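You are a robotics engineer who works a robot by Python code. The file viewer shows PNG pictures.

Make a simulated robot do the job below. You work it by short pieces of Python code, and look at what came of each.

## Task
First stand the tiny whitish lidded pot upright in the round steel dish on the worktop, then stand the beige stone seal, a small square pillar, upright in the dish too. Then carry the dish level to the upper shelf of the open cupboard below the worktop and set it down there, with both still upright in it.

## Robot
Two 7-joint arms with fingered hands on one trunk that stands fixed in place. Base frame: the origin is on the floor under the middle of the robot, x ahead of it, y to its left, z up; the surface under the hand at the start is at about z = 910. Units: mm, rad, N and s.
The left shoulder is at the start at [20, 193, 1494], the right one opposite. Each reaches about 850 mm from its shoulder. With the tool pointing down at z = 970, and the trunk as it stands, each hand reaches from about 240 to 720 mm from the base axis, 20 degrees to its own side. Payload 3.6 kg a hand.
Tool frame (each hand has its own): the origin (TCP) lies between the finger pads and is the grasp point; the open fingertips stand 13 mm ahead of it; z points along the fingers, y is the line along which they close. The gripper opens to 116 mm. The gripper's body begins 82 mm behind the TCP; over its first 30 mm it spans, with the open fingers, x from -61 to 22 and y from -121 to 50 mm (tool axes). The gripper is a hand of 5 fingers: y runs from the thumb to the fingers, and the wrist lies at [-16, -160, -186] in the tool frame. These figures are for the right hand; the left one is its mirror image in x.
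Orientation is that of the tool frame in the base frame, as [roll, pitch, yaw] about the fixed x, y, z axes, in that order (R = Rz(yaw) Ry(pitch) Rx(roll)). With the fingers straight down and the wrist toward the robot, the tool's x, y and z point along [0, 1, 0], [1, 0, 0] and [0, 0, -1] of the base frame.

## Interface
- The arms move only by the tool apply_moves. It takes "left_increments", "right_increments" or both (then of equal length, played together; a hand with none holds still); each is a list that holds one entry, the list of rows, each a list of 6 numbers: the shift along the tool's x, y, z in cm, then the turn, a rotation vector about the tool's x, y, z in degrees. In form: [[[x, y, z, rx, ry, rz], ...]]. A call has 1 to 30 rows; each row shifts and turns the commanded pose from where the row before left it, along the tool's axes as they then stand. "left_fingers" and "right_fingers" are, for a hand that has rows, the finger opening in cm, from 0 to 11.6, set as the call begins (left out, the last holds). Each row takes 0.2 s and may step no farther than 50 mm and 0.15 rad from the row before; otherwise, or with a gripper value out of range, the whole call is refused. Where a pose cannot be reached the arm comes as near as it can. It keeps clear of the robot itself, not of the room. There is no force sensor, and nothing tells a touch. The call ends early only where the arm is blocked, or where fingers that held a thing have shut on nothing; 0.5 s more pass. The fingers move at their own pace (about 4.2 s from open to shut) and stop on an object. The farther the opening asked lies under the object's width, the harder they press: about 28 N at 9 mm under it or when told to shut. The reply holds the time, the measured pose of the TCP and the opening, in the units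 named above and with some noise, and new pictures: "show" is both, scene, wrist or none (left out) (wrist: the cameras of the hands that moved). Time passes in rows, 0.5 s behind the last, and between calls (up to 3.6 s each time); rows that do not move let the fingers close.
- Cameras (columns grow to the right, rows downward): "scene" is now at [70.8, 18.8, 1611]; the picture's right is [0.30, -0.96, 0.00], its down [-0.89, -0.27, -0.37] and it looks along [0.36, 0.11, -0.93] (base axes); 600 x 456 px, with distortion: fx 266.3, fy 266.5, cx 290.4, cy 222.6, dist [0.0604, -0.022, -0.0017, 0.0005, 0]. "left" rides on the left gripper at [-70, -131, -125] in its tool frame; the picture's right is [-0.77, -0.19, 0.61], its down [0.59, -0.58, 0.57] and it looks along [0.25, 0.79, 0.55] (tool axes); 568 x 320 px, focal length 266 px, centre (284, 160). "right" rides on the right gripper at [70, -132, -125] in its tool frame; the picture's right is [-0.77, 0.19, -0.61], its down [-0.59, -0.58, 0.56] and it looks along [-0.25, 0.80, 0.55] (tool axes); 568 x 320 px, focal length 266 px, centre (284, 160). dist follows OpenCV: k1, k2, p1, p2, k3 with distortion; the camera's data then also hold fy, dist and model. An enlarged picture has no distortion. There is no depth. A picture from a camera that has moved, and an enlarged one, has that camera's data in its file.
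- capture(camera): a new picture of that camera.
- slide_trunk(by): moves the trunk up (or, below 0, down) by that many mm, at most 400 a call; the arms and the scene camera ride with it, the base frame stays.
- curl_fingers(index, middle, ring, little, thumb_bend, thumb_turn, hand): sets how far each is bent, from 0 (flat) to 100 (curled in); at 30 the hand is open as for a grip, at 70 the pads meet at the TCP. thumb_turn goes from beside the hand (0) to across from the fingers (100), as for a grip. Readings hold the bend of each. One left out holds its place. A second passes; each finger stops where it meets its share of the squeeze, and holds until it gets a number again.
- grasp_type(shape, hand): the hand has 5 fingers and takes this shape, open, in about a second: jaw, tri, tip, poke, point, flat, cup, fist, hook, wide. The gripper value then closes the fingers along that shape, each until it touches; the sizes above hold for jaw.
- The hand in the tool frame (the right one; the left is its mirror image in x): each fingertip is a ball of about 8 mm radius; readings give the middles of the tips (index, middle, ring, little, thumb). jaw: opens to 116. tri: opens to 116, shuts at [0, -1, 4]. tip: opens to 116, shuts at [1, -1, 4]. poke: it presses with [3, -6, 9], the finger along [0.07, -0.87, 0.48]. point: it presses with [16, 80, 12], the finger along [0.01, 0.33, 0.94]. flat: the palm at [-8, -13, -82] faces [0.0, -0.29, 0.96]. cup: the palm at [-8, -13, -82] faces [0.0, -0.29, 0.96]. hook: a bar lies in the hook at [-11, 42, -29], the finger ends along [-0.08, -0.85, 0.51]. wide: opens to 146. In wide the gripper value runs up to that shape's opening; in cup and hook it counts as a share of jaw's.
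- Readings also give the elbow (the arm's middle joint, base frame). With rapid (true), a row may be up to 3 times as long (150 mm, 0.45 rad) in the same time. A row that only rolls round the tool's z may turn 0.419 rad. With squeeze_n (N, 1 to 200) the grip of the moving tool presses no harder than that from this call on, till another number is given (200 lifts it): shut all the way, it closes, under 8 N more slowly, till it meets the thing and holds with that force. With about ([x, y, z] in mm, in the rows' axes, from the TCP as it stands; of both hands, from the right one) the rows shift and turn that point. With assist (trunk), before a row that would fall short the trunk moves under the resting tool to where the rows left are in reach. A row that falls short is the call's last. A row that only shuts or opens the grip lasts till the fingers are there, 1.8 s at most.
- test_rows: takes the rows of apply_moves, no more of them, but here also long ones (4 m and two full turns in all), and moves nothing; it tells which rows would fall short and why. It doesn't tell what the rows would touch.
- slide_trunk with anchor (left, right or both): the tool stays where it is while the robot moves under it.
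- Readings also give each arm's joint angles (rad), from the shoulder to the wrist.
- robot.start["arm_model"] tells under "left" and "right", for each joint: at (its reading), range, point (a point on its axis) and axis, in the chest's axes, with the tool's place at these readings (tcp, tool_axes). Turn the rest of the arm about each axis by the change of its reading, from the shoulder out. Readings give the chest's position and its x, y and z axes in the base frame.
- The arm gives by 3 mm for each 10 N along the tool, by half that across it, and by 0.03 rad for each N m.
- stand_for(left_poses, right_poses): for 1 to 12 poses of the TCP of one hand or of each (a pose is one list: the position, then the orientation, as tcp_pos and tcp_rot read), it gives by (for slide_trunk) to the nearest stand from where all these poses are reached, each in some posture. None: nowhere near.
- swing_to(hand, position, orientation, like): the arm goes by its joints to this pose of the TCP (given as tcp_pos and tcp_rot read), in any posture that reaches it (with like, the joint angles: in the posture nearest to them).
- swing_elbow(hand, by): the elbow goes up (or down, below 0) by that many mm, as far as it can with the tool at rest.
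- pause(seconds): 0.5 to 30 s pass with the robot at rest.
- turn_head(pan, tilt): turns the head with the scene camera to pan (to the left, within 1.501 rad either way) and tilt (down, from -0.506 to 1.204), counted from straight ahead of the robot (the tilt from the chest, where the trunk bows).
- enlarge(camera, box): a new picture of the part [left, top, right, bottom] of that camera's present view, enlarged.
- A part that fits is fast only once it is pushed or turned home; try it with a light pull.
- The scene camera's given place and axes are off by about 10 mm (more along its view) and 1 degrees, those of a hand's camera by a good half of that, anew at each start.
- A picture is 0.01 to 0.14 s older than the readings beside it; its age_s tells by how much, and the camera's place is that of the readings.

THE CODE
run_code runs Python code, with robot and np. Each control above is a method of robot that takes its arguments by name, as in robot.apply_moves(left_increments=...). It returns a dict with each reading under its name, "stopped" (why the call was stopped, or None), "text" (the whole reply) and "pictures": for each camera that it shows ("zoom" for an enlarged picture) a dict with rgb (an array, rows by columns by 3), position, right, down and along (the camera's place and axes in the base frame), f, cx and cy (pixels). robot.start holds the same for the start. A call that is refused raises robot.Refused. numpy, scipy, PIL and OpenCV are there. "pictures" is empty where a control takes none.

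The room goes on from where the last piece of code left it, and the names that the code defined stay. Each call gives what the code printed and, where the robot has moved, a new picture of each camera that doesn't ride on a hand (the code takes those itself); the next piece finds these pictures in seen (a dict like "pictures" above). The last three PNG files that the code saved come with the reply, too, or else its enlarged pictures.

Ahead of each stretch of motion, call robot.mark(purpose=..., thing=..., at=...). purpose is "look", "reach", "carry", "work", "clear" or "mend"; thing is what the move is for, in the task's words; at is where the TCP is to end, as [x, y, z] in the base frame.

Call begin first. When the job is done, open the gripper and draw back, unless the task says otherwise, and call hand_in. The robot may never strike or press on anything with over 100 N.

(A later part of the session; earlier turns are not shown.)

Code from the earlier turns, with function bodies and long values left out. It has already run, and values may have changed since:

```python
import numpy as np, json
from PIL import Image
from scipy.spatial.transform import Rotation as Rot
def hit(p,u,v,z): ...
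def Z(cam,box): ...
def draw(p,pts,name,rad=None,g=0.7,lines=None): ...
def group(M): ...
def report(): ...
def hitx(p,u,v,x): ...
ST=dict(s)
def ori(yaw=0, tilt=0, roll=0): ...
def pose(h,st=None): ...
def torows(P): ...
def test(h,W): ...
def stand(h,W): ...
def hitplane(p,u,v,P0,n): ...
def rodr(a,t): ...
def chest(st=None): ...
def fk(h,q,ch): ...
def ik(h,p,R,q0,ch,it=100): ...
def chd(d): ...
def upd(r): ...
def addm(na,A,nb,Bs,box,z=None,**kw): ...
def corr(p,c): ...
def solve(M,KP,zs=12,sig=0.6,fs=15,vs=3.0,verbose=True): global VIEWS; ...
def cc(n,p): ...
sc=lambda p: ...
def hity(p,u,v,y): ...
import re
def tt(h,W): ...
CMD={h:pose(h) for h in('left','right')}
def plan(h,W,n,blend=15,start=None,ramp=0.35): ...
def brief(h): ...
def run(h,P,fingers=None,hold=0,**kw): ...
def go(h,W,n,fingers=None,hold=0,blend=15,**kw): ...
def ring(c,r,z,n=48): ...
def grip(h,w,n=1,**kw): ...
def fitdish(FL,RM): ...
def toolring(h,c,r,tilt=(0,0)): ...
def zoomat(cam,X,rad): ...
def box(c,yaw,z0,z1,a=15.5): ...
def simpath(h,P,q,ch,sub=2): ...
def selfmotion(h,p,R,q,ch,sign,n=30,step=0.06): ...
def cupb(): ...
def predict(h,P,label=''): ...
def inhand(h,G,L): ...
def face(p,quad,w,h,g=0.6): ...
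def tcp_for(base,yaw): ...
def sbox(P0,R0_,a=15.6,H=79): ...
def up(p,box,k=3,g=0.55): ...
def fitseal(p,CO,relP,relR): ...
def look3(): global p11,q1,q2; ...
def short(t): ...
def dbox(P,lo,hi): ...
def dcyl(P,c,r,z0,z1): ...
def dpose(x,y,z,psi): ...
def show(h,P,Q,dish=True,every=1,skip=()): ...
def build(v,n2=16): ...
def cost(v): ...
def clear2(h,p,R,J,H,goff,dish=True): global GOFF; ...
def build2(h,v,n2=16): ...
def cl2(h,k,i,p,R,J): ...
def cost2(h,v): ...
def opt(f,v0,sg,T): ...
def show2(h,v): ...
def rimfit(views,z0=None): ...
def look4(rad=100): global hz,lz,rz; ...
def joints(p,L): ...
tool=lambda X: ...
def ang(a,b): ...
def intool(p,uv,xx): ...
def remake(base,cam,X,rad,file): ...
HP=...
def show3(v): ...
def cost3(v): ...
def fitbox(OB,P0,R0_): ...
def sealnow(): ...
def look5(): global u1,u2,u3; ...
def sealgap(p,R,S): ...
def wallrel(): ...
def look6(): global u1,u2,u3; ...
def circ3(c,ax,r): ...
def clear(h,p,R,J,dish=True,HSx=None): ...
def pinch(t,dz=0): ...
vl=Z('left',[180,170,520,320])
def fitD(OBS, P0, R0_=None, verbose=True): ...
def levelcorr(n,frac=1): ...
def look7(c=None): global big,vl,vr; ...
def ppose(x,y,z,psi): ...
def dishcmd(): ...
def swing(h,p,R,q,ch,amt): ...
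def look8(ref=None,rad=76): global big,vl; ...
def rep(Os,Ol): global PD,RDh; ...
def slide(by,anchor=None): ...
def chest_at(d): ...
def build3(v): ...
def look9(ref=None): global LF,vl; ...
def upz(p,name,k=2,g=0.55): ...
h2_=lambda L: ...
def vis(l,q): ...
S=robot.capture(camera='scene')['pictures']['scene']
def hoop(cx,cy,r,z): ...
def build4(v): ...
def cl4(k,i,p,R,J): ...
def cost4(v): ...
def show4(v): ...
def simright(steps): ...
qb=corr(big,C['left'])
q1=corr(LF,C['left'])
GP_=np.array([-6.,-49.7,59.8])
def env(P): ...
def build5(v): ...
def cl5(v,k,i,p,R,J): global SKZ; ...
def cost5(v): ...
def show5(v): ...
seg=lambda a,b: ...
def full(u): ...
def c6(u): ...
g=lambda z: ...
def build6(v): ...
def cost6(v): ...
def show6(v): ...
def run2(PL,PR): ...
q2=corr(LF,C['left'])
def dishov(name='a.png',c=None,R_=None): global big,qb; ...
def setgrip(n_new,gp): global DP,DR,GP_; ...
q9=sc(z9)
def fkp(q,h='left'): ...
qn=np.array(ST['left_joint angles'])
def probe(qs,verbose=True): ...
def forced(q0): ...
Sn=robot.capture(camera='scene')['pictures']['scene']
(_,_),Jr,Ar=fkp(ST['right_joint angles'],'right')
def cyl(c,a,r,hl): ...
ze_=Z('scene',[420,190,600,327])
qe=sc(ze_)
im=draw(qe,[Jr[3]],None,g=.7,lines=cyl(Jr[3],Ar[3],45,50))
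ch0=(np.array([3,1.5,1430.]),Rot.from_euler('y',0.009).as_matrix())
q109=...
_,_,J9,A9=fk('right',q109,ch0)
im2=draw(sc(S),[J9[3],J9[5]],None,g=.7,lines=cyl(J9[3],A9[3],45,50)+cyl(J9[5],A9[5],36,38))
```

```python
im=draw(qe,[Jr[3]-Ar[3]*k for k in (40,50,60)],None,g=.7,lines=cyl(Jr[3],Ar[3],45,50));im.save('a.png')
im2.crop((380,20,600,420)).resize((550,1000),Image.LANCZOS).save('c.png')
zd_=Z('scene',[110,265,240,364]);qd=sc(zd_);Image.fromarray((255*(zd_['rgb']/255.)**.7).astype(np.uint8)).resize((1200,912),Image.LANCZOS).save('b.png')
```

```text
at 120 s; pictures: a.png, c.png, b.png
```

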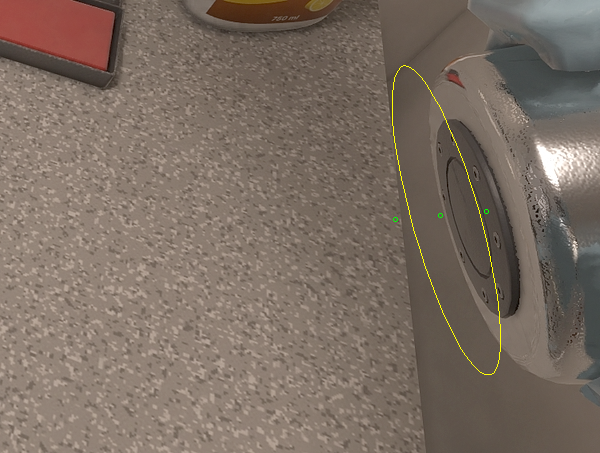

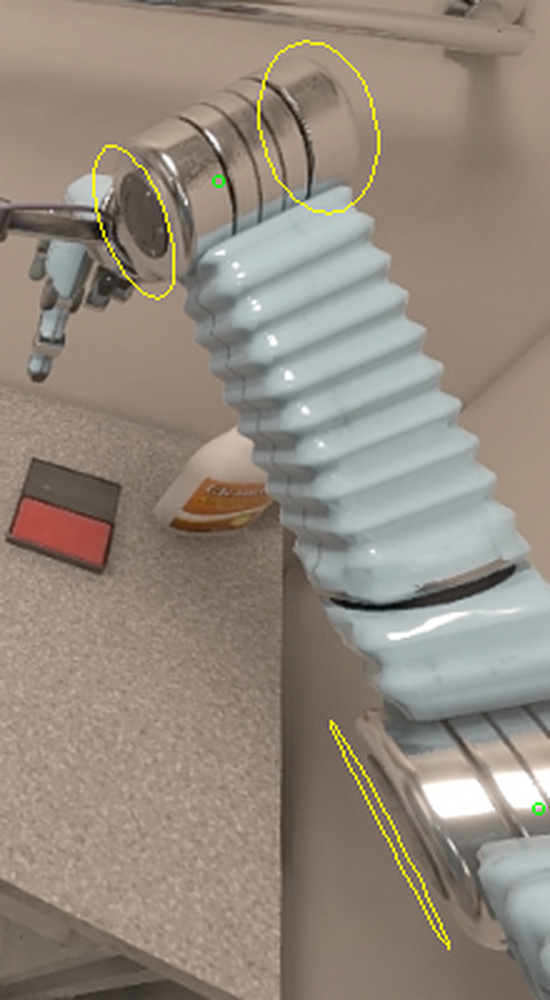

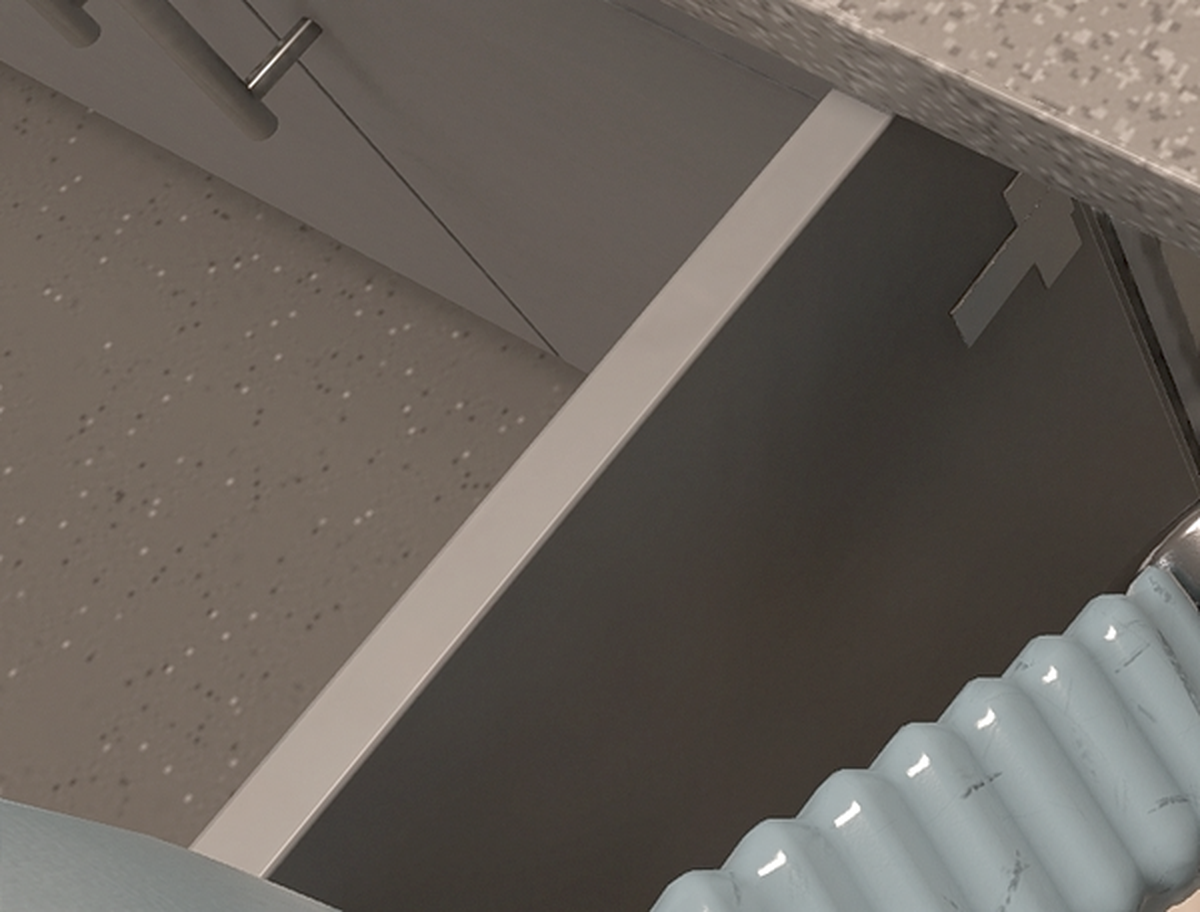

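```python
for z in (862,870): print(z,[np.round(hit(qd,u/2,v/2,z)) for u,v in [(895,116),(580,497),(268,878),(832,90)]])
def fore_rad(J):
    P=J[3][:2]+np.linspace(0,1,20)[:,None]*(J[5]-J[3])[:2];return np.hypot(P[:,0]-15,P[:,1]).min()
J0=fkp(qn)[1];FR0=fore_rad(J0);print(FR0)
def soft(p,R,q,ch,H):
    for _ in range(25):
        x,Rx,P,A=fk('left',q,ch)
        if H==0 or (H==1 and fore_rad(P)>=FR0-1) or (H==2 and P[3][1]>=251-max(P[3][0]-60,0)*0.25): break
        N=np.linalg.svd(np.vstack([np.cross(A,x-P).T/300,A.T]))[2][-1];N*=np.sign(N[1]);q=ik('left',p,R,q+0.02*N,ch)[0]
    return q
def eldoor(q,ch):
    x,Rx,J,A=fk('left',q,ch);P=np.vstack(cyl(J[3],A[3],42,41))
    Pw=np.vstack(cyl(J[5],A[5],28,34));F=J[5]+np.linspace(0,1,30)[:,None]*(J[4]-J[5]);e=env(F);ew=env(Pw)
    return dict(eldoor=env(P)['door'].min()-6,ftop=e['top'].min()-42,frail=e['rail'].min()-40,wrail=ew['rail'].min()-5,eltop=env(P)['top'].min()-6)
def seqsim(steps,H,verbose=True):
    q=np.array(ST['left_joint angles']);cur=CMD['left'];d=0;worst={}
    for s in steps:
        if isinstance(s,(int,float)): L=[(cur,d+s*k/4) for k in range(1,5)];d+=s
        else: P=plan('left',[ppose(*w) for w in s],5*len(s),start=cur,ramp=.05);L=[(x,d) for x in P[1:]];cur=P[-1]
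        for (p,R),dd in L:
            ch=chest_at(dd);q=soft(p,R,ik('left',p,R,q,ch)[0],ch,H);J=fk('left',q,ch)[2];c=eldoor(q,ch);c2=clear2('left',p,R,J,HP,GP_)
            for n in ('hand-door','hand-hinge','hand-lpan','dish-door','upper-door','upper-top','wrist-hinge'): c[n]=c2[n]
            for n,x in c.items(): worst[n]=round(min(worst.get(n,999),x))
            if verbose: print(round(dd),np.round(p+R.apply(GP_)),'el',np.round(J[3]),'wr',np.round(J[5]),np.round(q,2),round(fore_rad(J)),[(n,round(x)) for x,n in sorted([(x,n) for n,x in c.items()])[:3]])
    print('H',H,worst)
for steps in ([[(232,205,533,8)],-190,[(442,195,529,8)]],[[(232,210,533,18)],-190,[(442,200,529,10)]],[[(228,222,533,5)],-190,[(442,200,529,5)]]):
    for H in (0,1,2): seqsim(steps,H,False)
    print()
seqsim([[(232,208,533,12)],-190,[(442,190,529,12)]],1)
```

```text
862 [array([281., 307., 862.]), array([179., 314., 862.]), array([ 95., 319., 862.]), array([280., 324., 862.])]
870 [array([278., 303., 870.]), array([178., 310., 870.]), array([ 95., 315., 870.]), array([277., 320., 870.])]
235.32978730088283
H 0 {'eldoor': -2, 'ftop': 21, 'frail': 14, 'wrail': 14, 'eltop': 40, 'hand-door': 37, 'hand-hinge': 41, 'hand-lpan': 33, 'dish-door': 30, 'upper-door': -2, 'upper-top': 38, 'wrist-hinge': 46}
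H 1 {'eldoor': -2, 'ftop': 21, 'frail': 14, 'wrail': 14, 'eltop': 40, 'hand-door': 37, 'hand-hinge': 41, 'hand-lpan': 33, 'dish-door': 30, 'upper-door': -2, 'upper-top': 38, 'wrist-hinge': 46}
H 2 {'eldoor': -14, 'ftop': 21, 'frail': 14, 'wrail': 14, 'eltop': 37, 'hand-door': 37, 'hand-hinge': 41, 'hand-lpan': 33, 'dish-door': 30, 'upper-door': -13, 'upper-top': 36, 'wrist-hinge': 46}

H 0 {'eldoor': 5, 'ftop': 21, 'frail': 14, 'wrail': 14, 'eltop': 41, 'hand-door': 11, 'hand-hinge': 25, 'hand-lpan': 6, 'dish-door': 25, 'upper-door': 3, 'upper-top': 39, 'wrist-hinge': 32}
H 1 {'eldoor': 5, 'ftop': 21, 'frail': 14, 'wrail': 14, 'eltop': 41, 'hand-door': 11, 'hand-hinge': 25, 'hand-lpan': 6, 'dish-door': 25, 'upper-door': 3, 'upper-top': 39, 'wrist-hinge': 32}
H 2 {'eldoor': -14, 'ftop': 20, 'frail': 14, 'wrail': 14, 'eltop': 35, 'hand-door': 11, 'hand-hinge': 25, 'hand-lpan': 6, 'dish-door': 25, 'upper-door': -13, 'upper-top': 36, 'wrist-hinge': 32}

H 0 {'eldoor': -15, 'ftop': 23, 'frail': 14, 'wrail': 15, 'eltop': 38, 'hand-door': 26, 'hand-hinge': 27, 'hand-lpan': 23, 'dish-door': 17, 'upper-door': -20, 'upper-top': 37, 'wrist-hinge': 32}
H 1 {'eldoor': -15, 'ftop': 23, 'frail': 14, 'wrail': 15, 'eltop': 38, 'hand-door': 26, 'hand-hinge': 27, 'hand-lpan': 23, 'dish-door': 17, 'upper-door': -20, 'upper-top': 37, 'wrist-hinge': 32}
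H 2 {'eldoor': -15, 'ftop': 23, 'frail': 14, 'wrail': 15, 'eltop': 38, 'hand-door': 26, 'hand-hinge': 27, 'hand-lpan': 23, 'dish-door': 17, 'upper-door': -20, 'upper-top': 37, 'wrist-hinge': 32}

0 [193. 200. 535.] el [  7. 250. 956.] wr [242. 182. 802.] [-0.12  0.22 -0.37  1.34 -0.09 -0.94  0.4 ] 238 [('ftop', 37), ('dish-door', 42), ('hand-door', 49)]
0 [203. 202. 535.] el [ 16. 248. 956.] wr [253. 186. 801.] [-0.1   0.21 -0.35  1.31 -0.08 -0.94  0.42] 240 [('ftop', 33), ('dish-door', 39), ('hand-door', 41)]
0 [213. 204. 534.] el [ 25. 247. 955.] wr [263. 190. 801.] [-0.07  0.2  -0.33  1.28 -0.08 -0.95  0.44] 243 [('ftop', 29), ('hand-door', 35), ('hand-lpan', 35)]
0 [223. 206. 534.] el [ 34. 245. 954.] wr [274. 195. 800.] [-0.04  0.19 -0.3   1.24 -0.08 -0.95  0.47] 244 [('ftop', 25), ('hand-lpan', 28), ('hand-door', 30)]
0 [232. 208. 533.] el [ 43. 244. 954.] wr [283. 198. 799.] [-0.02  0.19 -0.28  1.21 -0.08 -0.95  0.49] 245 [('ftop', 21), ('hand-lpan', 21), ('hand-door', 26)]
-48 [232. 208. 533.] el [ 21. 255. 909.] wr [283. 198. 799.] [-0.08  0.22 -0.27  1.47 -0.06 -1.13  0.46] 250 [('hand-lpan', 21), ('eldoor', 24), ('hand-door', 26)]
-95 [232. 208. 533.] el [  8. 263. 864.] wr [283. 198. 799.] [-0.12  0.25 -0.26  1.7  -0.04 -1.29  0.44] 254 [('upper-door', 12), ('eldoor', 14), ('hand-lpan', 21)]
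-142 [232. 208. 533.] el [  3. 269. 820.] wr [283. 198. 799.] [-0.14  0.27 -0.24  1.89 -0.02 -1.45  0.42] 258 [('upper-door', 6), ('eldoor', 7), ('hand-lpan', 21)]
-190 [232. 208. 533.] el [  5. 275. 774.] wr [283. 198. 799.] [-0.13  0.28 -0.22  2.07  0.   -1.61  0.41] 262 [('upper-door', 0), ('eldoor', 2), ('hand-lpan', 21)]
-190 [271. 205. 532.] el [ 44. 270. 769.] wr [322. 195. 799.] [-0.02  0.27 -0.21  1.97  0.01 -1.62  0.4 ] 269 [('upper-door', 1), ('eldoor', 3), ('wrail', 14)]
-190 [315. 201. 531.] el [ 87. 264. 768.] wr [366. 191. 798.] [ 0.12  0.25 -0.19  1.83  0.03 -1.62  0.4 ] 274 [('upper-door', 4), ('eldoor', 4), ('frail', 14)]
-190 [359. 197. 531.] el [130. 257. 773.] wr [410. 188. 797.] [ 0.25  0.24 -0.18  1.68  0.04 -1.6   0.39] 282 [('upper-door', 7), ('eldoor', 8), ('frail', 15)]
-190 [403. 193. 530.] el [173. 249. 784.] wr [454. 184. 796.] [ 0.38  0.23 -0.16  1.5   0.05 -1.55  0.38] 295 [('upper-door', 11), ('eldoor', 12), ('frail', 16)]
-190 [442. 190. 529.] el [210. 240. 799.] wr [493. 180. 795.] [ 0.5   0.22 -0.15  1.32  0.06 -1.49  0.38] 309 [('frail', 17), ('upper-door', 17), ('wrail', 17)]
H 1 {'eldoor': 2, 'ftop': 21, 'frail': 14, 'wrail': 14, 'eltop': 41, 'hand-door': 26, 'hand-hinge': 34, 'hand-lpan': 21, 'dish-door': 30, 'upper-door': 0, 'upper-top': 38, 'wrist-hinge': 40}
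at 120 s; pictures: none, as the robot has not moved
```

```python
for steps in ([[(236,185,533,12)],-90,[(285,165,532,25)],-90,[(445,140,529,15)]],[[(236,195,533,12)],-80,[(275,180,532,25)],-100,[(445,140,529,15)]],[[(236,195,533,8)],-80,[(275,175,532,18)],-100,[(445,130,529,5)]],[[(236,175,533,12)],-80,[(275,160,532,22)],-100,[(445,130,529,10)]]):
    for H in (0,1,2): seqsim(steps,H,False)
    print()
seqsim([[(236,192,533,12)],-80,[(278,172,532,24)],-100,[(445,135,529,12)]],1)
```

```text
H 0 {'eldoor': 30, 'ftop': 19, 'frail': 13, 'wrail': 13, 'eltop': 30, 'hand-door': 49, 'hand-hinge': 56, 'hand-lpan': 38, 'dish-door': 46, 'upper-door': 28, 'upper-top': 30, 'wrist-hinge': 62}
H 1 {'eldoor': 23, 'ftop': 19, 'frail': 13, 'wrail': 13, 'eltop': 26, 'hand-door': 49, 'hand-hinge': 56, 'hand-lpan': 38, 'dish-door': 46, 'upper-door': 22, 'upper-top': 28, 'wrist-hinge': 62}
H 2 {'eldoor': -5, 'ftop': 18, 'frail': 13, 'wrail': 13, 'eltop': 18, 'hand-door': 49, 'hand-hinge': 56, 'hand-lpan': 38, 'dish-door': 46, 'upper-door': -2, 'upper-top': 22, 'wrist-hinge': 62}

H 0 {'eldoor': 25, 'ftop': 19, 'frail': 14, 'wrail': 13, 'eltop': 29, 'hand-door': 39, 'hand-hinge': 44, 'hand-lpan': 23, 'dish-door': 43, 'upper-door': 23, 'upper-top': 30, 'wrist-hinge': 53}
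H 1 {'eldoor': 25, 'ftop': 19, 'frail': 14, 'wrail': 13, 'eltop': 28, 'hand-door': 39, 'hand-hinge': 44, 'hand-lpan': 23, 'dish-door': 43, 'upper-door': 23, 'upper-top': 29, 'wrist-hinge': 53}
H 2 {'eldoor': -3, 'ftop': 18, 'frail': 14, 'wrail': 13, 'eltop': 21, 'hand-door': 39, 'hand-hinge': 44, 'hand-lpan': 23, 'dish-door': 43, 'upper-door': 0, 'upper-top': 24, 'wrist-hinge': 53}

H 0 {'eldoor': 20, 'ftop': 19, 'frail': 14, 'wrail': 14, 'eltop': 25, 'hand-door': 48, 'hand-hinge': 51, 'hand-lpan': 41, 'dish-door': 43, 'upper-door': 19, 'upper-top': 27, 'wrist-hinge': 56}
H 1 {'eldoor': 20, 'ftop': 19, 'frail': 14, 'wrail': 14, 'eltop': 25, 'hand-door': 48, 'hand-hinge': 51, 'hand-lpan': 41, 'dish-door': 43, 'upper-door': 19, 'upper-top': 27, 'wrist-hinge': 56}
H 2 {'eldoor': -1, 'ftop': 19, 'frail': 14, 'wrail': 13, 'eltop': 17, 'hand-door': 48, 'hand-hinge': 51, 'hand-lpan': 41, 'dish-door': 43, 'upper-door': 2, 'upper-top': 21, 'wrist-hinge': 56}

H 0 {'eldoor': 38, 'ftop': 19, 'frail': 14, 'wrail': 13, 'eltop': 28, 'hand-door': 55, 'hand-hinge': 61, 'hand-lpan': 49, 'dish-door': 48, 'upper-door': 36, 'upper-top': 29, 'wrist-hinge': 69}
H 1 {'eldoor': 21, 'ftop': 19, 'frail': 14, 'wrail': 13, 'eltop': 23, 'hand-door': 55, 'hand-hinge': 61, 'hand-lpan': 49, 'dish-door': 48, 'upper-door': 21, 'upper-top': 25, 'wrist-hinge': 69}
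H 2 {'eldoor': -5, 'ftop': 18, 'frail': 14, 'wrail': 13, 'eltop': 13, 'hand-door': 55, 'hand-hinge': 61, 'hand-lpan': 49, 'dish-door': 48, 'upper-door': -1, 'upper-top': 18, 'wrist-hinge': 69}

0 [194. 197. 535.] el [  8. 248. 956.] wr [243. 179. 802.] [-0.12  0.21 -0.38  1.33 -0.09 -0.94  0.4 ] 236 [('ftop', 37), ('dish-door', 45), ('hand-door', 52)]
0 [205. 196. 535.] el [ 18. 245. 955.] wr [254. 180. 801.] [-0.09  0.2  -0.35  1.3  -0.1  -0.95  0.43] 236 [('ftop', 32), ('dish-door', 45), ('hand-door', 48)]
0 [216. 194. 534.] el [ 28. 241. 954.] wr [265. 181. 801.] [-0.06  0.18 -0.33  1.27 -0.1  -0.96  0.46] 237 [('ftop', 28), ('wrail', 42), ('hand-door', 45)]
0 [226. 193. 534.] el [ 38. 238. 953.] wr [277. 182. 800.] [-0.03  0.17 -0.31  1.23 -0.1  -0.96  0.48] 237 [('ftop', 23), ('wrail', 34), ('frail', 38)]
0 [236. 192. 533.] el [ 47. 235. 953.] wr [287. 182. 799.] [-0.    0.16 -0.29  1.2  -0.11 -0.96  0.51] 236 [('ftop', 19), ('wrail', 27), ('frail', 31)]
-20 [236. 192. 533.] el [ 37. 239. 933.] wr [287. 182. 799.] [-0.03  0.17 -0.29  1.32 -0.1  -1.04  0.49] 238 [('ftop', 22), ('wrail', 27), ('frail', 31)]
-40 [236. 192. 533.] el [ 28. 243. 914.] wr [287. 182. 799.] [-0.06  0.18 -0.29  1.43 -0.09 -1.12  0.48] 240 [('ftop', 25), ('wrail', 28), ('frail', 31)]
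-60 [236. 192. 533.] el [ 21. 246. 895.] wr [287. 182. 799.] [-0.08  0.2  -0.28  1.53 -0.08 -1.19  0.47] 241 [('ftop', 27), ('wrail', 28), ('eldoor', 30)]
-80 [236. 192. 533.] el [ 16. 250. 876.] wr [287. 182. 799.] [-0.1   0.2  -0.28  1.62 -0.08 -1.25  0.46] 242 [('upper-door', 25), ('eldoor', 27), ('wrail', 28)]
-80 [244. 188. 533.] el [ 23. 245. 875.] wr [295. 181. 799.] [-0.08  0.19 -0.27  1.6  -0.09 -1.26  0.48] 240 [('wrail', 23), ('frail', 26), ('ftop', 27)]
-80 [252. 184. 533.] el [ 31. 240. 873.] wr [304. 179. 799.] [-0.05  0.17 -0.25  1.57 -0.1  -1.28  0.51] 238 [('wrail', 19), ('frail', 22), ('ftop', 26)]
-80 [261. 180. 532.] el [ 39. 235. 872.] wr [313. 177. 799.] [-0.03  0.15 -0.24  1.55 -0.11 -1.29  0.54] 235 [('wrail', 16), ('frail', 18), ('ftop', 25)]
-80 [270. 176. 532.] el [ 48. 233. 872.] wr [322. 175. 799.] [-0.    0.15 -0.23  1.52 -0.12 -1.3   0.59] 235 [('wrail', 14), ('frail', 15), ('ftop', 24)]
-80 [278. 172. 532.] el [ 56. 231. 872.] wr [330. 173. 798.] [ 0.02  0.14 -0.23  1.49 -0.12 -1.3   0.63] 235 [('wrail', 13), ('frail', 14), ('ftop', 23)]
-105 [278. 172. 532.] el [ 51. 234. 847.] wr [330. 173. 798.] [ 0.01  0.15 -0.22  1.61 -0.12 -1.39  0.61] 237 [('wrail', 13), ('frail', 14), ('ftop', 28)]
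-130 [278. 172. 532.] el [ 48. 237. 822.] wr [330. 173. 798.] [-0.    0.16 -0.22  1.71 -0.11 -1.48  0.6 ] 238 [('wrail', 13), ('frail', 14), ('ftop', 32)]
-155 [278. 172. 532.] el [ 48. 239. 797.] wr [330. 173. 798.] [-0.    0.16 -0.21  1.81 -0.11 -1.56  0.58] 240 [('wrail', 13), ('frail', 14), ('ftop', 32)]
-180 [278. 172. 532.] el [ 50. 241. 772.] wr [330. 173. 798.] [ 0.    0.17 -0.2   1.9  -0.1  -1.65  0.57] 242 [('wrail', 13), ('frail', 14), ('upper-door', 31)]
-180 [309. 165. 531.] el [ 81. 237. 773.] wr [360. 164. 798.] [ 0.1   0.16 -0.21  1.81 -0.09 -1.64  0.55] 246 [('wrail', 14), ('frail', 14), ('upper-door', 32)]
-180 [344. 157. 531.] el [117. 231. 777.] wr [395. 154. 797.] [ 0.21  0.15 -0.21  1.69 -0.07 -1.62  0.53] 253 [('wrail', 15), ('frail', 15), ('ftop', 33)]
-180 [379. 149. 530.] el [152. 224. 784.] wr [430. 144. 797.] [ 0.32  0.14 -0.21  1.55 -0.05 -1.58  0.5 ] 263 [('wrail', 15), ('frail', 15), ('ftop', 33)]
-180 [414. 142. 530.] el [188. 216. 797.] wr [465. 134. 796.] [ 0.44  0.13 -0.21  1.39 -0.03 -1.53  0.48] 277 [('frail', 16), ('wrail', 16), ('ftop', 34)]
-180 [445. 135. 529.] el [219. 207. 811.] wr [496. 125. 795.] [ 0.54  0.12 -0.2   1.24 -0.01 -1.47  0.46] 291 [('frail', 17), ('wrail', 17), ('eltop', 26)]
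H 1 {'eldoor': 27, 'ftop': 19, 'frail': 14, 'wrail': 13, 'eltop': 26, 'hand-door': 42, 'hand-hinge': 50, 'hand-lpan': 33, 'dish-door': 45, 'upper-door': 25, 'upper-top': 28, 'wrist-hinge': 56}
at 120 s; pictures: none, as the robot has not moved
```

```python
PL=plan('left',[ppose(232,189,534,12)],7,ramp=.45)
Q=predict('left',PL,'L')
r=run('left',PL);vl8=vl;look9(vl8);dishov('c.png')
qn=np.array(ST['left_joint angles']);print(fore_rad(fkp(qn)[1]),np.round(fkp(qn)[1][3]),eldoor(qn,chest()))
```

```text
L elbow min [  1. 233. 953.] max [ 43. 251. 957.] end [ 43. 233. 953.] [-0.02  0.15 -0.3   1.22 -0.12 -0.97  0.51] err 0.0
["left joints allow a turn about the tool's z of: [0.873, -0.698]"]
left t 121.7 pos [304.2 204.2 554.8] err [-0.5  2.9 -1.3] [-0.12  0.2   0.25] w 4.7 bend [71.0, 72.0, 73.0, 72.0, 63.0, 100.0] 
 tips [[-9.8, 1.7, 5.5], [10.6, 1.7, 3.8], [26.7, -2.3, -2.0], [42.8, 3.6, -16.2], [0.2, -14.1, 3.8]] 
 q [0.0, 0.204, -0.361, 1.216, -0.072, -0.976, 0.571] elbow [48.6, 245.2, 957.2] chest [14.9, 0.9, 1263.9] stopped None
if rigid: base [231.5 191.6 533. ] normal [0.004 0.002 1.   ]
[('fore-top', 16), ('hand-shelf', 19), ('wrist-top', 25), ('wrist-rail', 27), ('fore-rail', 32), ('hand-lpan', 37)]
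246.1447959263451 [ 47. 246. 954.] {'eldoor': np.float64(57.65971049502487), 'ftop': np.float64(20.1467387790141), 'frail': np.float64(33.63358241672539), 'wrail': np.float64(28.59541822153863), 'eltop': np.float64(176.6027042546049)}
at 122 s; pictures: scene, a.png, b.png, c.png
```

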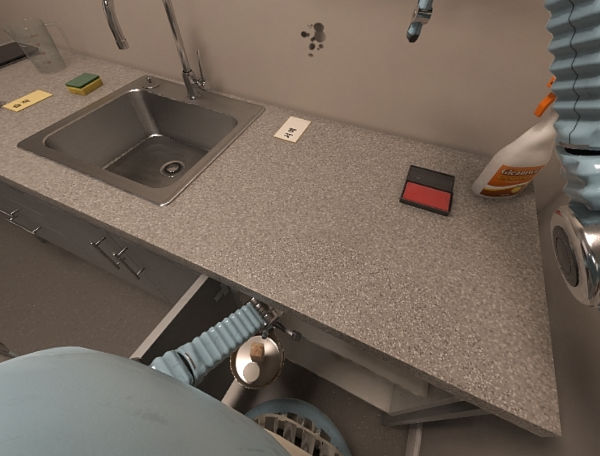

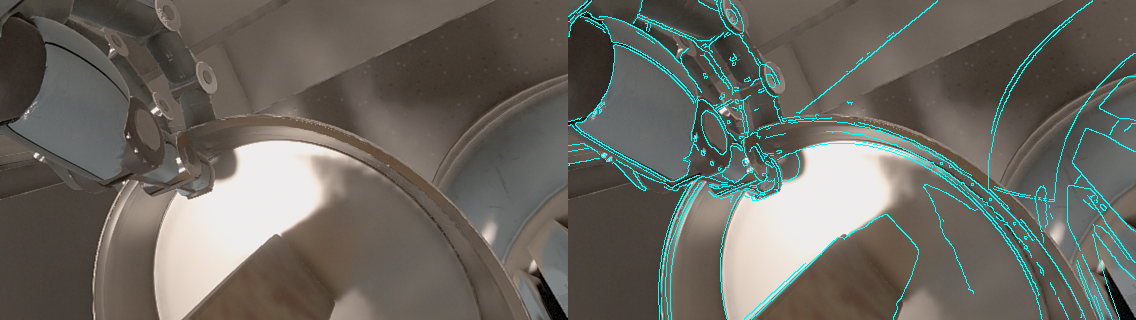

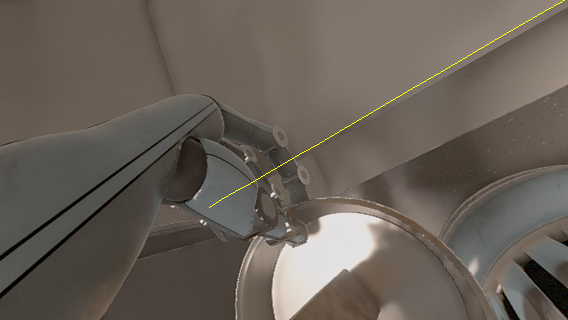

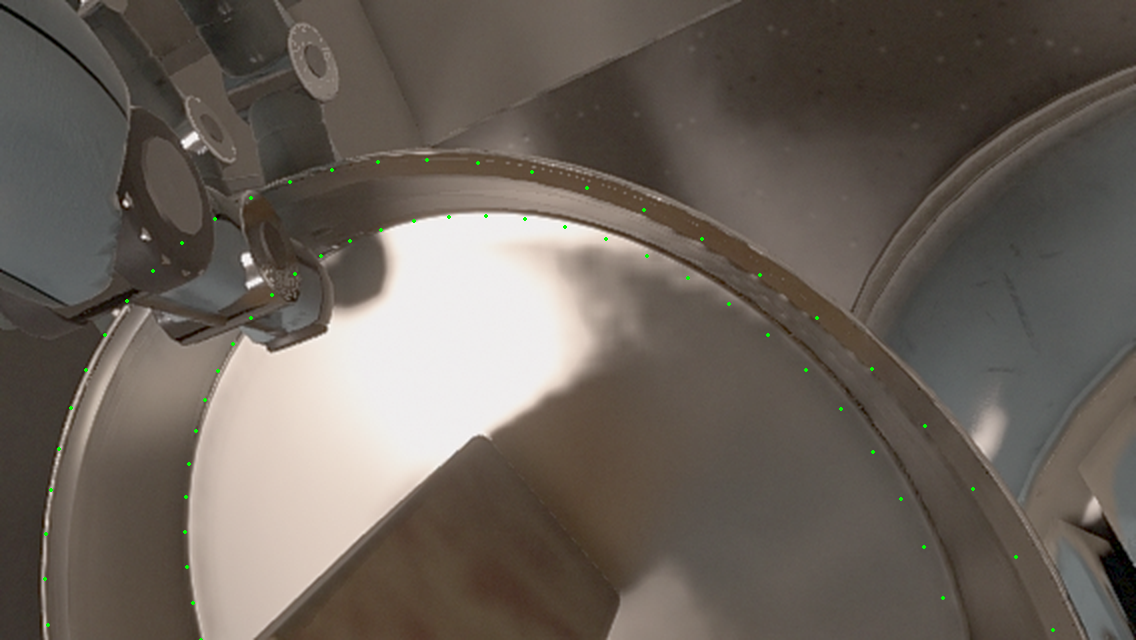

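```python
(_,_),Jl,Al=fkp(qn)
za=Z('scene',[120,325,220,401]);qa=sc(za)
draw(qa,[Jl[3],Jl[4]],None,g=.6,lines=cyl(Jl[3],Al[3],46,46)).resize((1200,912),Image.LANCZOS).save('a.png')
def approach(c,d,dists,roll=0):
    # left tool z along -d, TCP at c+d*dist
    z=-d/np.linalg.norm(d);best=None
    outs=[]
    for up in ([0,0,1],[1,0,0],[0,0,-1],[-1,0,0],[0,-1,0]):
        y=np.array(up,float);y-=z*(y@z)
        if np.linalg.norm(y)<.4: continue
        y/=np.linalg.norm(y);R=Rot.from_matrix(np.c_[np.cross(y,z),y,z])
        W=[(np.array([420,200,800.]),pose('left')[1]),(c-z*190,R)]+[(c-z*s,R) for s in dists]
        try:t=test('left',W)['text'].split('\n')[0]
        except Exception as e: outs.append(str(e)[:30]);continue
        m=re.search(r'\(row (\d+): ([^;]*);',t)
        outs.append((up,(dists[int(m.group(1))-3] if int(m.group(1))>2 else 'pre',m.group(2)[:40]) if m else 'free'))
    return outs
ds=list(range(120,30,-4))
for o in approach(Jr[3],-Ar[3],ds): print('axis',o)
u=-( (Jr[1]-Jr[3])/310+(Jr[5]-Jr[3])/290);u-=Ar[3]*(u@Ar[3]);u/=np.linalg.norm(u);print(u)
for o in approach(Jr[3],(u-Ar[3])/1.414,ds): print('diag',o)
for o in approach(Jr[5],-Ar[5]*np.sign(-Ar[5][1]),ds): print('wrist axis',o)
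```

```text
axis ([0, 0, 1], (60, 'the arm would meet the other arm'))
axis ([1, 0, 0], ('pre', "the arm would meet the robot's body"))
axis ([0, 0, -1], (60, "the arm would meet the robot's body"))
axis ([-1, 0, 0], ('pre', 'joint 5, 6 at its end (1 is at the shoul'))
axis ([0, -1, 0], (60, 'the arm would meet the other arm'))
[ 0.47508755 -0.40022565 -0.78365251]
diag ([1, 0, 0], (76, 'the arm would meet the other arm'))
diag ([-1, 0, 0], ('pre', 'joint 6 at its end (1 is at the shoulder'))
diag ([0, -1, 0], (80, 'the arm would meet the other arm'))
wrist axis ([0, 0, 1], ('pre', 'joint 4 at its end (1 is at the shoulder'))
wrist axis ([1, 0, 0], ('pre', 'joint 4 at its end (1 is at the shoulder'))
wrist axis ([0, 0, -1], (52, 'the arm would meet the other arm'))
wrist axis ([-1, 0, 0], ('pre', 'joint 5, 6 at its end (1 is at the shoul'))
wrist axis ([0, -1, 0], ('pre', 'joint 5, 7 at its end (1 is at the shoul'))
at 122 s; pictures: scene, a.png
```

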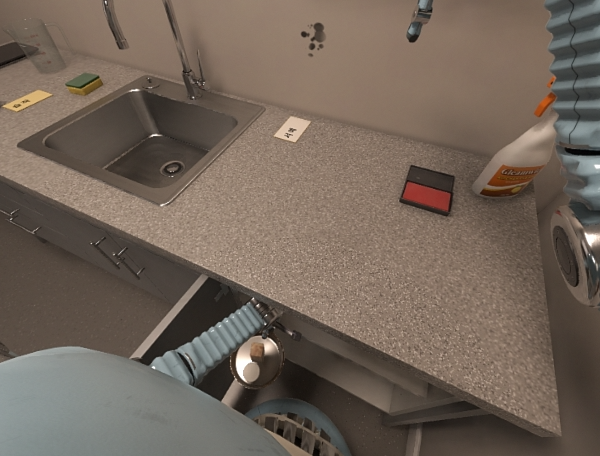

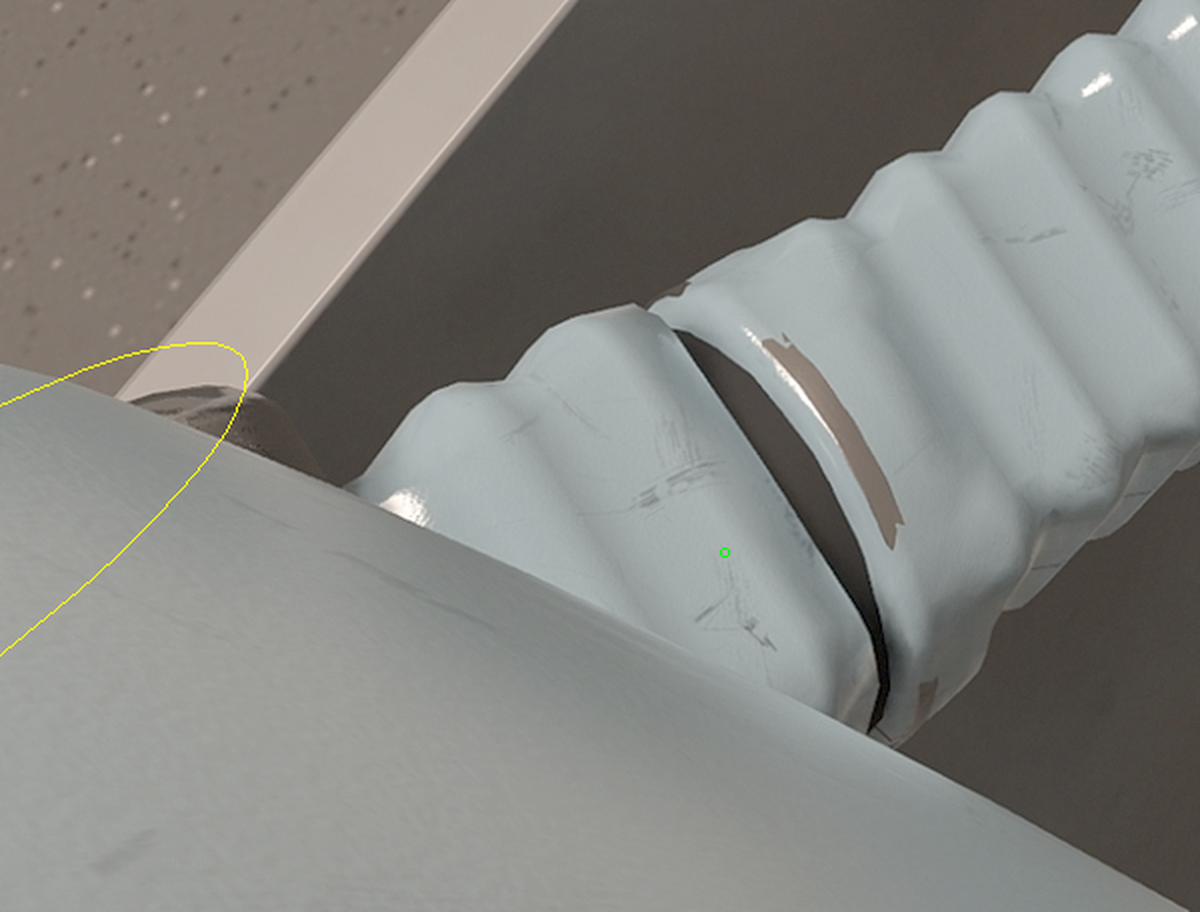

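```python
rim=np.array([(43,560),(60,445),(105,340),(300,172),(430,149),(560,160),(700,212),(800,274),(900,360),(1000,478),(1075,615)])/2
flo=np.array([(199,630),(188,520),(203,415),(240,336),(335,245),(420,217),(520,211),(650,245),(760,308),(860,402),(925,505),(964,630)])/2
rep([],[(qb,'rim',rim),(qb,'floor',flo)])
def soft(p,R,q,ch,H):
    for _ in range(40):
        x,Rx,P,A=fk('left',q,ch)
        if H==0 or q[1]>=0.204+max(-q[0],0)*0.13: break
        N=np.linalg.svd(np.vstack([np.cross(A,x-P).T/300,A.T]))[2][-1];N*=np.sign(N[1]);q=ik('left',p,R,q+0.01*N,ch)[0]
    return q
def eldoor(q,ch):
    x,Rx,J,A=fk('left',q,ch);P=np.vstack(cyl(J[3],A[3],46,46))
    Pw=np.vstack(cyl(J[5],A[5],33,40));F=J[5]+np.linspace(0,1,30)[:,None]*(J[4]-J[5]);e=env(F);ew=env(Pw)
    return dict(eldoor=env(P)['door'].min(),ftop=e['top'].min()-42,frail=e['rail'].min()-40,wrail=ew['rail'].min(),eltop=env(P)['top'].min())
for steps in ([-75,[(280,178,532,24)],-105,[(445,150,529,24)]],
              [-95,[(295,178,532,26)],-90,[(445,150,529,24)]],
              [-60,[(268,182,532,20)],-65,[(325,172,531,25)],-60,[(445,150,529,24)]],
              [-60,[(268,182,532,20)],-85,[(355,168,531,25)],-45,[(445,150,529,24)]]):
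    seqsim(steps,2,False)
seqsim([-75,[(280,178,532,24)],-110,[(445,150,529,24)]],2)
```

```text
base [231.8 189.7 534.3] normal [ 0.015 -0.024  1.   ] tilt 1.6 toward -58 rms 0.29 sd [0.3 0.5 1.  0.6 0.7]
   tips r,h [[72.1, 14.7], [74.2, 18.4], [78.5, 27.2], [96.6, 37.3], [59.9, 26.1]] in tool [ -5.5 -48.9  58.8] [ 0.113 -0.562 -0.819]
H 2 {'eldoor': 9, 'ftop': 20, 'frail': 13, 'wrail': 12, 'eltop': 22, 'hand-door': 44, 'hand-hinge': 47, 'hand-lpan': 27, 'dish-door': 49, 'upper-door': 8, 'upper-top': 25, 'wrist-hinge': 59}
H 2 {'eldoor': 7, 'ftop': 23, 'frail': 12, 'wrail': 11, 'eltop': 27, 'hand-door': 44, 'hand-hinge': 45, 'hand-lpan': 23, 'dish-door': 49, 'upper-door': 7, 'upper-top': 28, 'wrist-hinge': 57}
H 2 {'eldoor': 13, 'ftop': 19, 'frail': 14, 'wrail': 12, 'eltop': 27, 'hand-door': 44, 'hand-hinge': 49, 'hand-lpan': 30, 'dish-door': 49, 'upper-door': 12, 'upper-top': 28, 'wrist-hinge': 58}
H 2 {'eldoor': 11, 'ftop': 19, 'frail': 14, 'wrail': 12, 'eltop': 31, 'hand-door': 44, 'hand-hinge': 49, 'hand-lpan': 30, 'dish-door': 49, 'upper-door': 11, 'upper-top': 30, 'wrist-hinge': 58}
-19 [232. 189. 534.] el [ 37. 251. 936.] wr [283. 179. 800.] [-0.03  0.22 -0.36  1.33 -0.07 -1.05  0.56] 247 [('ftop', 22), ('wrail', 26), ('frail', 33)]
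-38 [232. 189. 534.] el [ 30. 255. 918.] wr [283. 179. 800.] [-0.05  0.23 -0.36  1.43 -0.06 -1.12  0.55] 249 [('ftop', 24), ('eldoor', 26), ('wrail', 26)]
-56 [232. 189. 534.] el [ 24. 260. 901.] wr [283. 179. 800.] [-0.07  0.25 -0.35  1.52 -0.06 -1.18  0.54] 251 [('eldoor', 15), ('upper-door', 21), ('ftop', 26)]
-75 [232. 189. 534.] el [ 19. 263. 883.] wr [283. 179. 800.] [-0.09  0.26 -0.35  1.61 -0.05 -1.25  0.53] 252 [('eldoor', 10), ('upper-door', 12), ('wrail', 27)]
-75 [241. 187. 534.] el [ 26. 259. 882.] wr [292. 179. 800.] [-0.07  0.24 -0.33  1.59 -0.05 -1.26  0.55] 252 [('eldoor', 14), ('upper-door', 15), ('wrail', 21)]
-75 [251. 185. 533.] el [ 35. 255. 881.] wr [302. 179. 800.] [-0.04  0.23 -0.31  1.56 -0.06 -1.27  0.58] 251 [('wrail', 16), ('eldoor', 18), ('upper-door', 19)]
-75 [261. 182. 533.] el [ 44. 251. 880.] wr [312. 179. 799.] [-0.01  0.21 -0.3   1.53 -0.07 -1.27  0.61] 250 [('wrail', 13), ('frail', 17), ('upper-door', 22)]
-75 [271. 180. 532.] el [ 54. 249. 880.] wr [323. 179. 799.] [ 0.02  0.21 -0.29  1.5  -0.07 -1.28  0.65] 251 [('wrail', 12), ('frail', 15), ('ftop', 22)]
-75 [280. 178. 532.] el [ 63. 248. 880.] wr [332. 179. 798.] [ 0.04  0.21 -0.28  1.47 -0.07 -1.29  0.68] 252 [('wrail', 12), ('frail', 13), ('ftop', 20)]
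-102 [280. 178. 532.] el [ 57. 253. 853.] wr [332. 179. 798.] [ 0.03  0.22 -0.28  1.59 -0.06 -1.39  0.67] 255 [('wrail', 12), ('frail', 14), ('upper-door', 18)]
-130 [280. 178. 532.] el [ 54. 257. 825.] wr [332. 179. 798.] [ 0.02  0.23 -0.27  1.71 -0.05 -1.48  0.66] 258 [('wrail', 12), ('frail', 14), ('upper-door', 14)]
-158 [280. 178. 532.] el [ 54. 260. 798.] wr [332. 179. 798.] [ 0.02  0.24 -0.25  1.82 -0.04 -1.57  0.64] 261 [('upper-door', 10), ('eldoor', 11), ('wrail', 12)]
-185 [280. 178. 532.] el [ 56. 263. 771.] wr [332. 179. 798.] [ 0.02  0.25 -0.24  1.92 -0.03 -1.67  0.63] 264 [('upper-door', 7), ('eldoor', 8), ('wrail', 12)]
-185 [310. 173. 531.] el [ 86. 257. 771.] wr [362. 174. 798.] [ 0.11  0.23 -0.23  1.82 -0.02 -1.66  0.63] 267 [('upper-door', 11), ('eldoor', 11), ('wrail', 12)]
-185 [345. 167. 531.] el [120. 250. 775.] wr [397. 168. 797.] [ 0.22  0.22 -0.22  1.71 -0.02 -1.65  0.63] 271 [('wrail', 13), ('frail', 15), ('upper-door', 15)]
-185 [380. 161. 530.] el [154. 243. 782.] wr [432. 162. 797.] [ 0.32  0.21 -0.22  1.57 -0.   -1.62  0.63] 280 [('wrail', 14), ('frail', 15), ('upper-door', 19)]
-185 [415. 155. 530.] el [189. 238. 794.] wr [466. 156. 796.] [ 0.44  0.2  -0.22  1.42  0.02 -1.58  0.65] 294 [('wrail', 14), ('frail', 16), ('eldoor', 21)]
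-185 [445. 150. 529.] el [219. 232. 808.] wr [497. 151. 795.] [ 0.54  0.21 -0.23  1.27  0.05 -1.53  0.66] 309 [('wrail', 15), ('frail', 17), ('eldoor', 23)]
H 2 {'eldoor': 8, 'ftop': 20, 'frail': 13, 'wrail': 12, 'eltop': 27, 'hand-door': 44, 'hand-hinge': 47, 'hand-lpan': 27, 'dish-door': 49, 'upper-door': 7, 'upper-top': 28, 'wrist-hinge': 59}
at 122 s; pictures: none, as the robot has not moved
```

```python
for z in (150,160,170): print(z,[np.round(hit(q2,u/2,v/2,z)[:2]).tolist() for u,v in [(925,551),(1136,553)]],[np.round(hit(q1,u/2,v/2,z)[:2]).tolist() for u,v in [(930,518),(1136,490)]],np.round(hit(q9,275/2,745/2,z)[:2]))
setgrip([0.122,-0.563,-0.817],[-4.8,-48.5,59.5])
def aslide(by):
    global qn,vl8
    c0=ST['chest position'][2];r=slide(by,'both');print('moved',ST['chest position'][2]-c0,r['stopped'])
    brief('left');print('right',ST['right_joint angles'],ST['right_elbow'])
    vl8=vl;look9(vl8);dishov('c.png');qn=np.array(ST['left_joint angles']);print(np.round(fkp(qn)[1][3]),{k:round(x) for k,x in eldoor(qn,chest()).items()})
aslide(-56)
```

```text
150 [[106.0, 318.0], [-50.0, 331.0]] [[54.0, 322.0], [-141.0, 344.0]] [109. 318.]
160 [[106.0, 316.0], [-47.0, 328.0]] [[54.0, 320.0], [-139.0, 341.0]] [109. 316.]
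170 [[106.0, 313.0], [-45.0, 325.0]] [[54.0, 318.0], [-136.0, 339.0]] [109. 314.]
['t: 123.2', 'trunk travel left (down, up): [-402.0, 361.0]', 'chest position: [24.3, -0.2, 1207.4]', 'chest axes: [[0.9969, 0.0, -0.0789], [0.0, 1.0, -0.0003], [0.0789, 0.0003, 0.9969]]', 'head pan, tilt: [0.449, 0.899]']
moved -56.5 None
left t 123.2 pos [304.4 204.1 555.2] err [-0.3  2.8 -0.9] [-0.28  0.12  0.18] w 2.4 bend [72.0, 71.0, 73.0, 72.0, 63.0, 100.0] 
 tips [[-9.1, 0.3, 4.4], [7.1, 3.0, 4.4], [27.8, -2.5, -1.4], [42.8, 3.6, -16.2], [-1.1, -13.4, 3.8]] 
 q [-0.072, 0.251, -0.347, 1.538, -0.052, -1.182, 0.541] elbow [23.4, 259.6, 903.7] chest [24.3, -0.2, 1207.4] stopped None
right [1.435, 0.246, -0.258, 1.569, 0.422, -1.593, 0.62] [375.5, -164.8, 1175.8]
if rigid: base [231.8 190.4 533.9] normal [ 0.01  -0.012  1.   ]
[('elbow-door', 8), ('hand-shelf', 19), ('upper-door', 20), ('fore-top', 23), ('wrist-top', 25), ('wrist-rail', 27)]
[ 23. 260. 901.] {'eldoor': 15, 'ftop': 26, 'frail': 34, 'wrail': 27, 'eltop': 196}
at 123 s; pictures: scene, a.png, b.png, c.png
```

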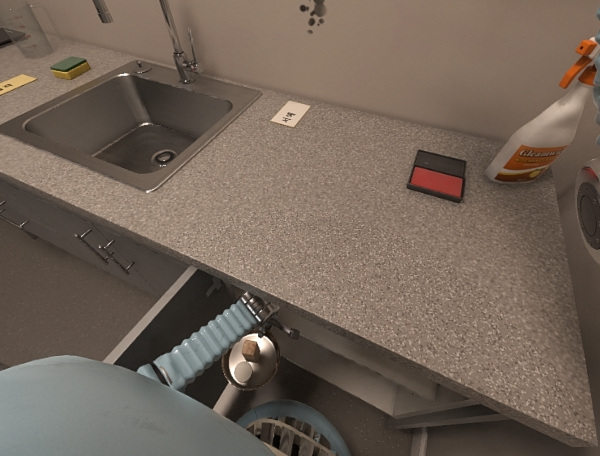

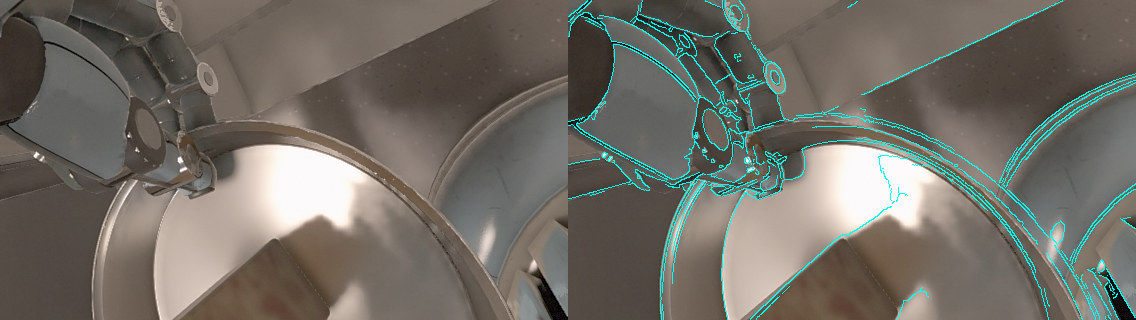

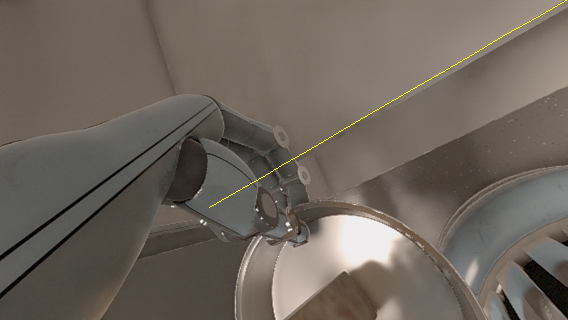

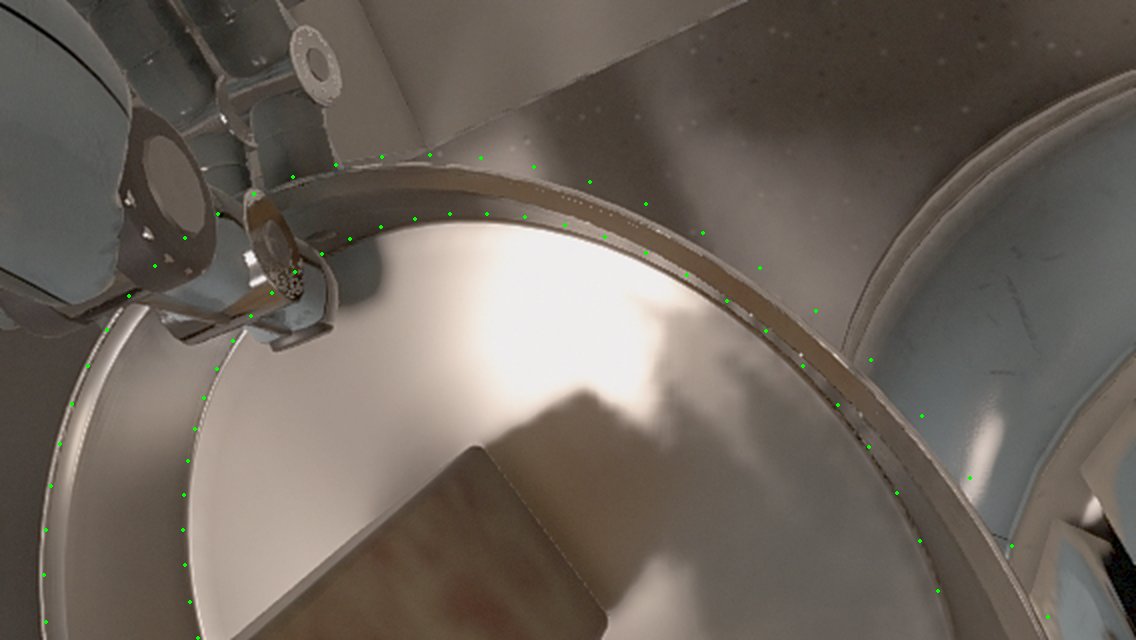

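```python
def chest_at(d):
    c=chest();z=c[0][2]+d;zs=[1000,1100,1207,1264,1314,1357,1430,1495];xs=[70,45,24.3,14.9,9,5.5,3,1]
    x=np.interp(z,zs,xs)-np.interp(c[0][2],zs,xs)
    return c[0]+[x,0,d],Rot.from_euler('y',x*0.0033).as_matrix()@c[1]
seqsim([[(265,180,532,20)],-65,[(322,170,531,25)],-62,[(445,150,529,24)]],2,False)
PL=plan('left',[ppose(265,180,532,20)],6,ramp=.45)
Q=predict('left',PL,'L')
r=run('left',PL);vl8=vl;look9(vl8);dishov('c.png')
qn=np.array(ST['left_joint angles']);print(np.round(fkp(qn)[1][3]),{k:round(x) for k,x in eldoor(qn,chest()).items()})
seqsim([-65,[(322,170,531,25)],-62,[(445,150,529,24)]],2,False)
seqsim([-125,[(445,150,529,24)]],2,False)
```

```text
H 2 {'eldoor': 14, 'ftop': 20, 'frail': 14, 'wrail': 13, 'eltop': 38, 'hand-door': 43, 'hand-hinge': 47, 'hand-lpan': 31, 'dish-door': 51, 'upper-door': 12, 'upper-top': 32, 'wrist-hinge': 55}
L elbow min [ 24. 248. 898.] max [ 50. 259. 901.] end [ 50. 248. 898.] [ 0.01  0.21 -0.29  1.45 -0.06 -1.19  0.62] err 0.0
["left joints allow a turn about the tool's z of: [1.222, -1.047]"]
left t 124.5 pos [334.5 206.6 554.3] err [-0.3  2.9  0.4] [-0.16  0.44  0.09] w 2.4 bend [72.0, 71.0, 73.0, 72.0, 63.0, 100.0] 
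 tips [[-9.1, 0.3, 4.4], [7.1, 3.0, 4.4], [27.8, -2.5, -1.4], [42.8, 3.6, -16.2], [-1.1, -13.4, 3.8]] 
 q [0.009, 0.208, -0.283, 1.442, -0.056, -1.194, 0.616] elbow [48.0, 250.7, 895.7] chest [24.5, -0.2, 1207.4] stopped None
if rigid: base [264.5 182.8 533. ] normal [0.008 0.003 1.   ]
[('wrist-rail', 10), ('fore-top', 13), ('hand-shelf', 13), ('fore-rail', 15), ('elbow-door', 16), ('dish-shelf', 23)]
[ 51. 248. 898.] {'eldoor': 24, 'ftop': 20, 'frail': 17, 'wrail': 14, 'eltop': 171}
H 2 {'eldoor': 14, 'ftop': 23, 'frail': 14, 'wrail': 13, 'eltop': 38, 'hand-door': 45, 'hand-hinge': 47, 'hand-lpan': 31, 'dish-door': 55, 'upper-door': 13, 'upper-top': 32, 'wrist-hinge': 55}
H 2 {'eldoor': 7, 'ftop': 26, 'frail': 14, 'wrail': 13, 'eltop': 36, 'hand-door': 45, 'hand-hinge': 47, 'hand-lpan': 31, 'dish-door': 55, 'upper-door': 6, 'upper-top': 32, 'wrist-hinge': 55}
at 124 s; pictures: scene, a.png, b.png, c.png
```

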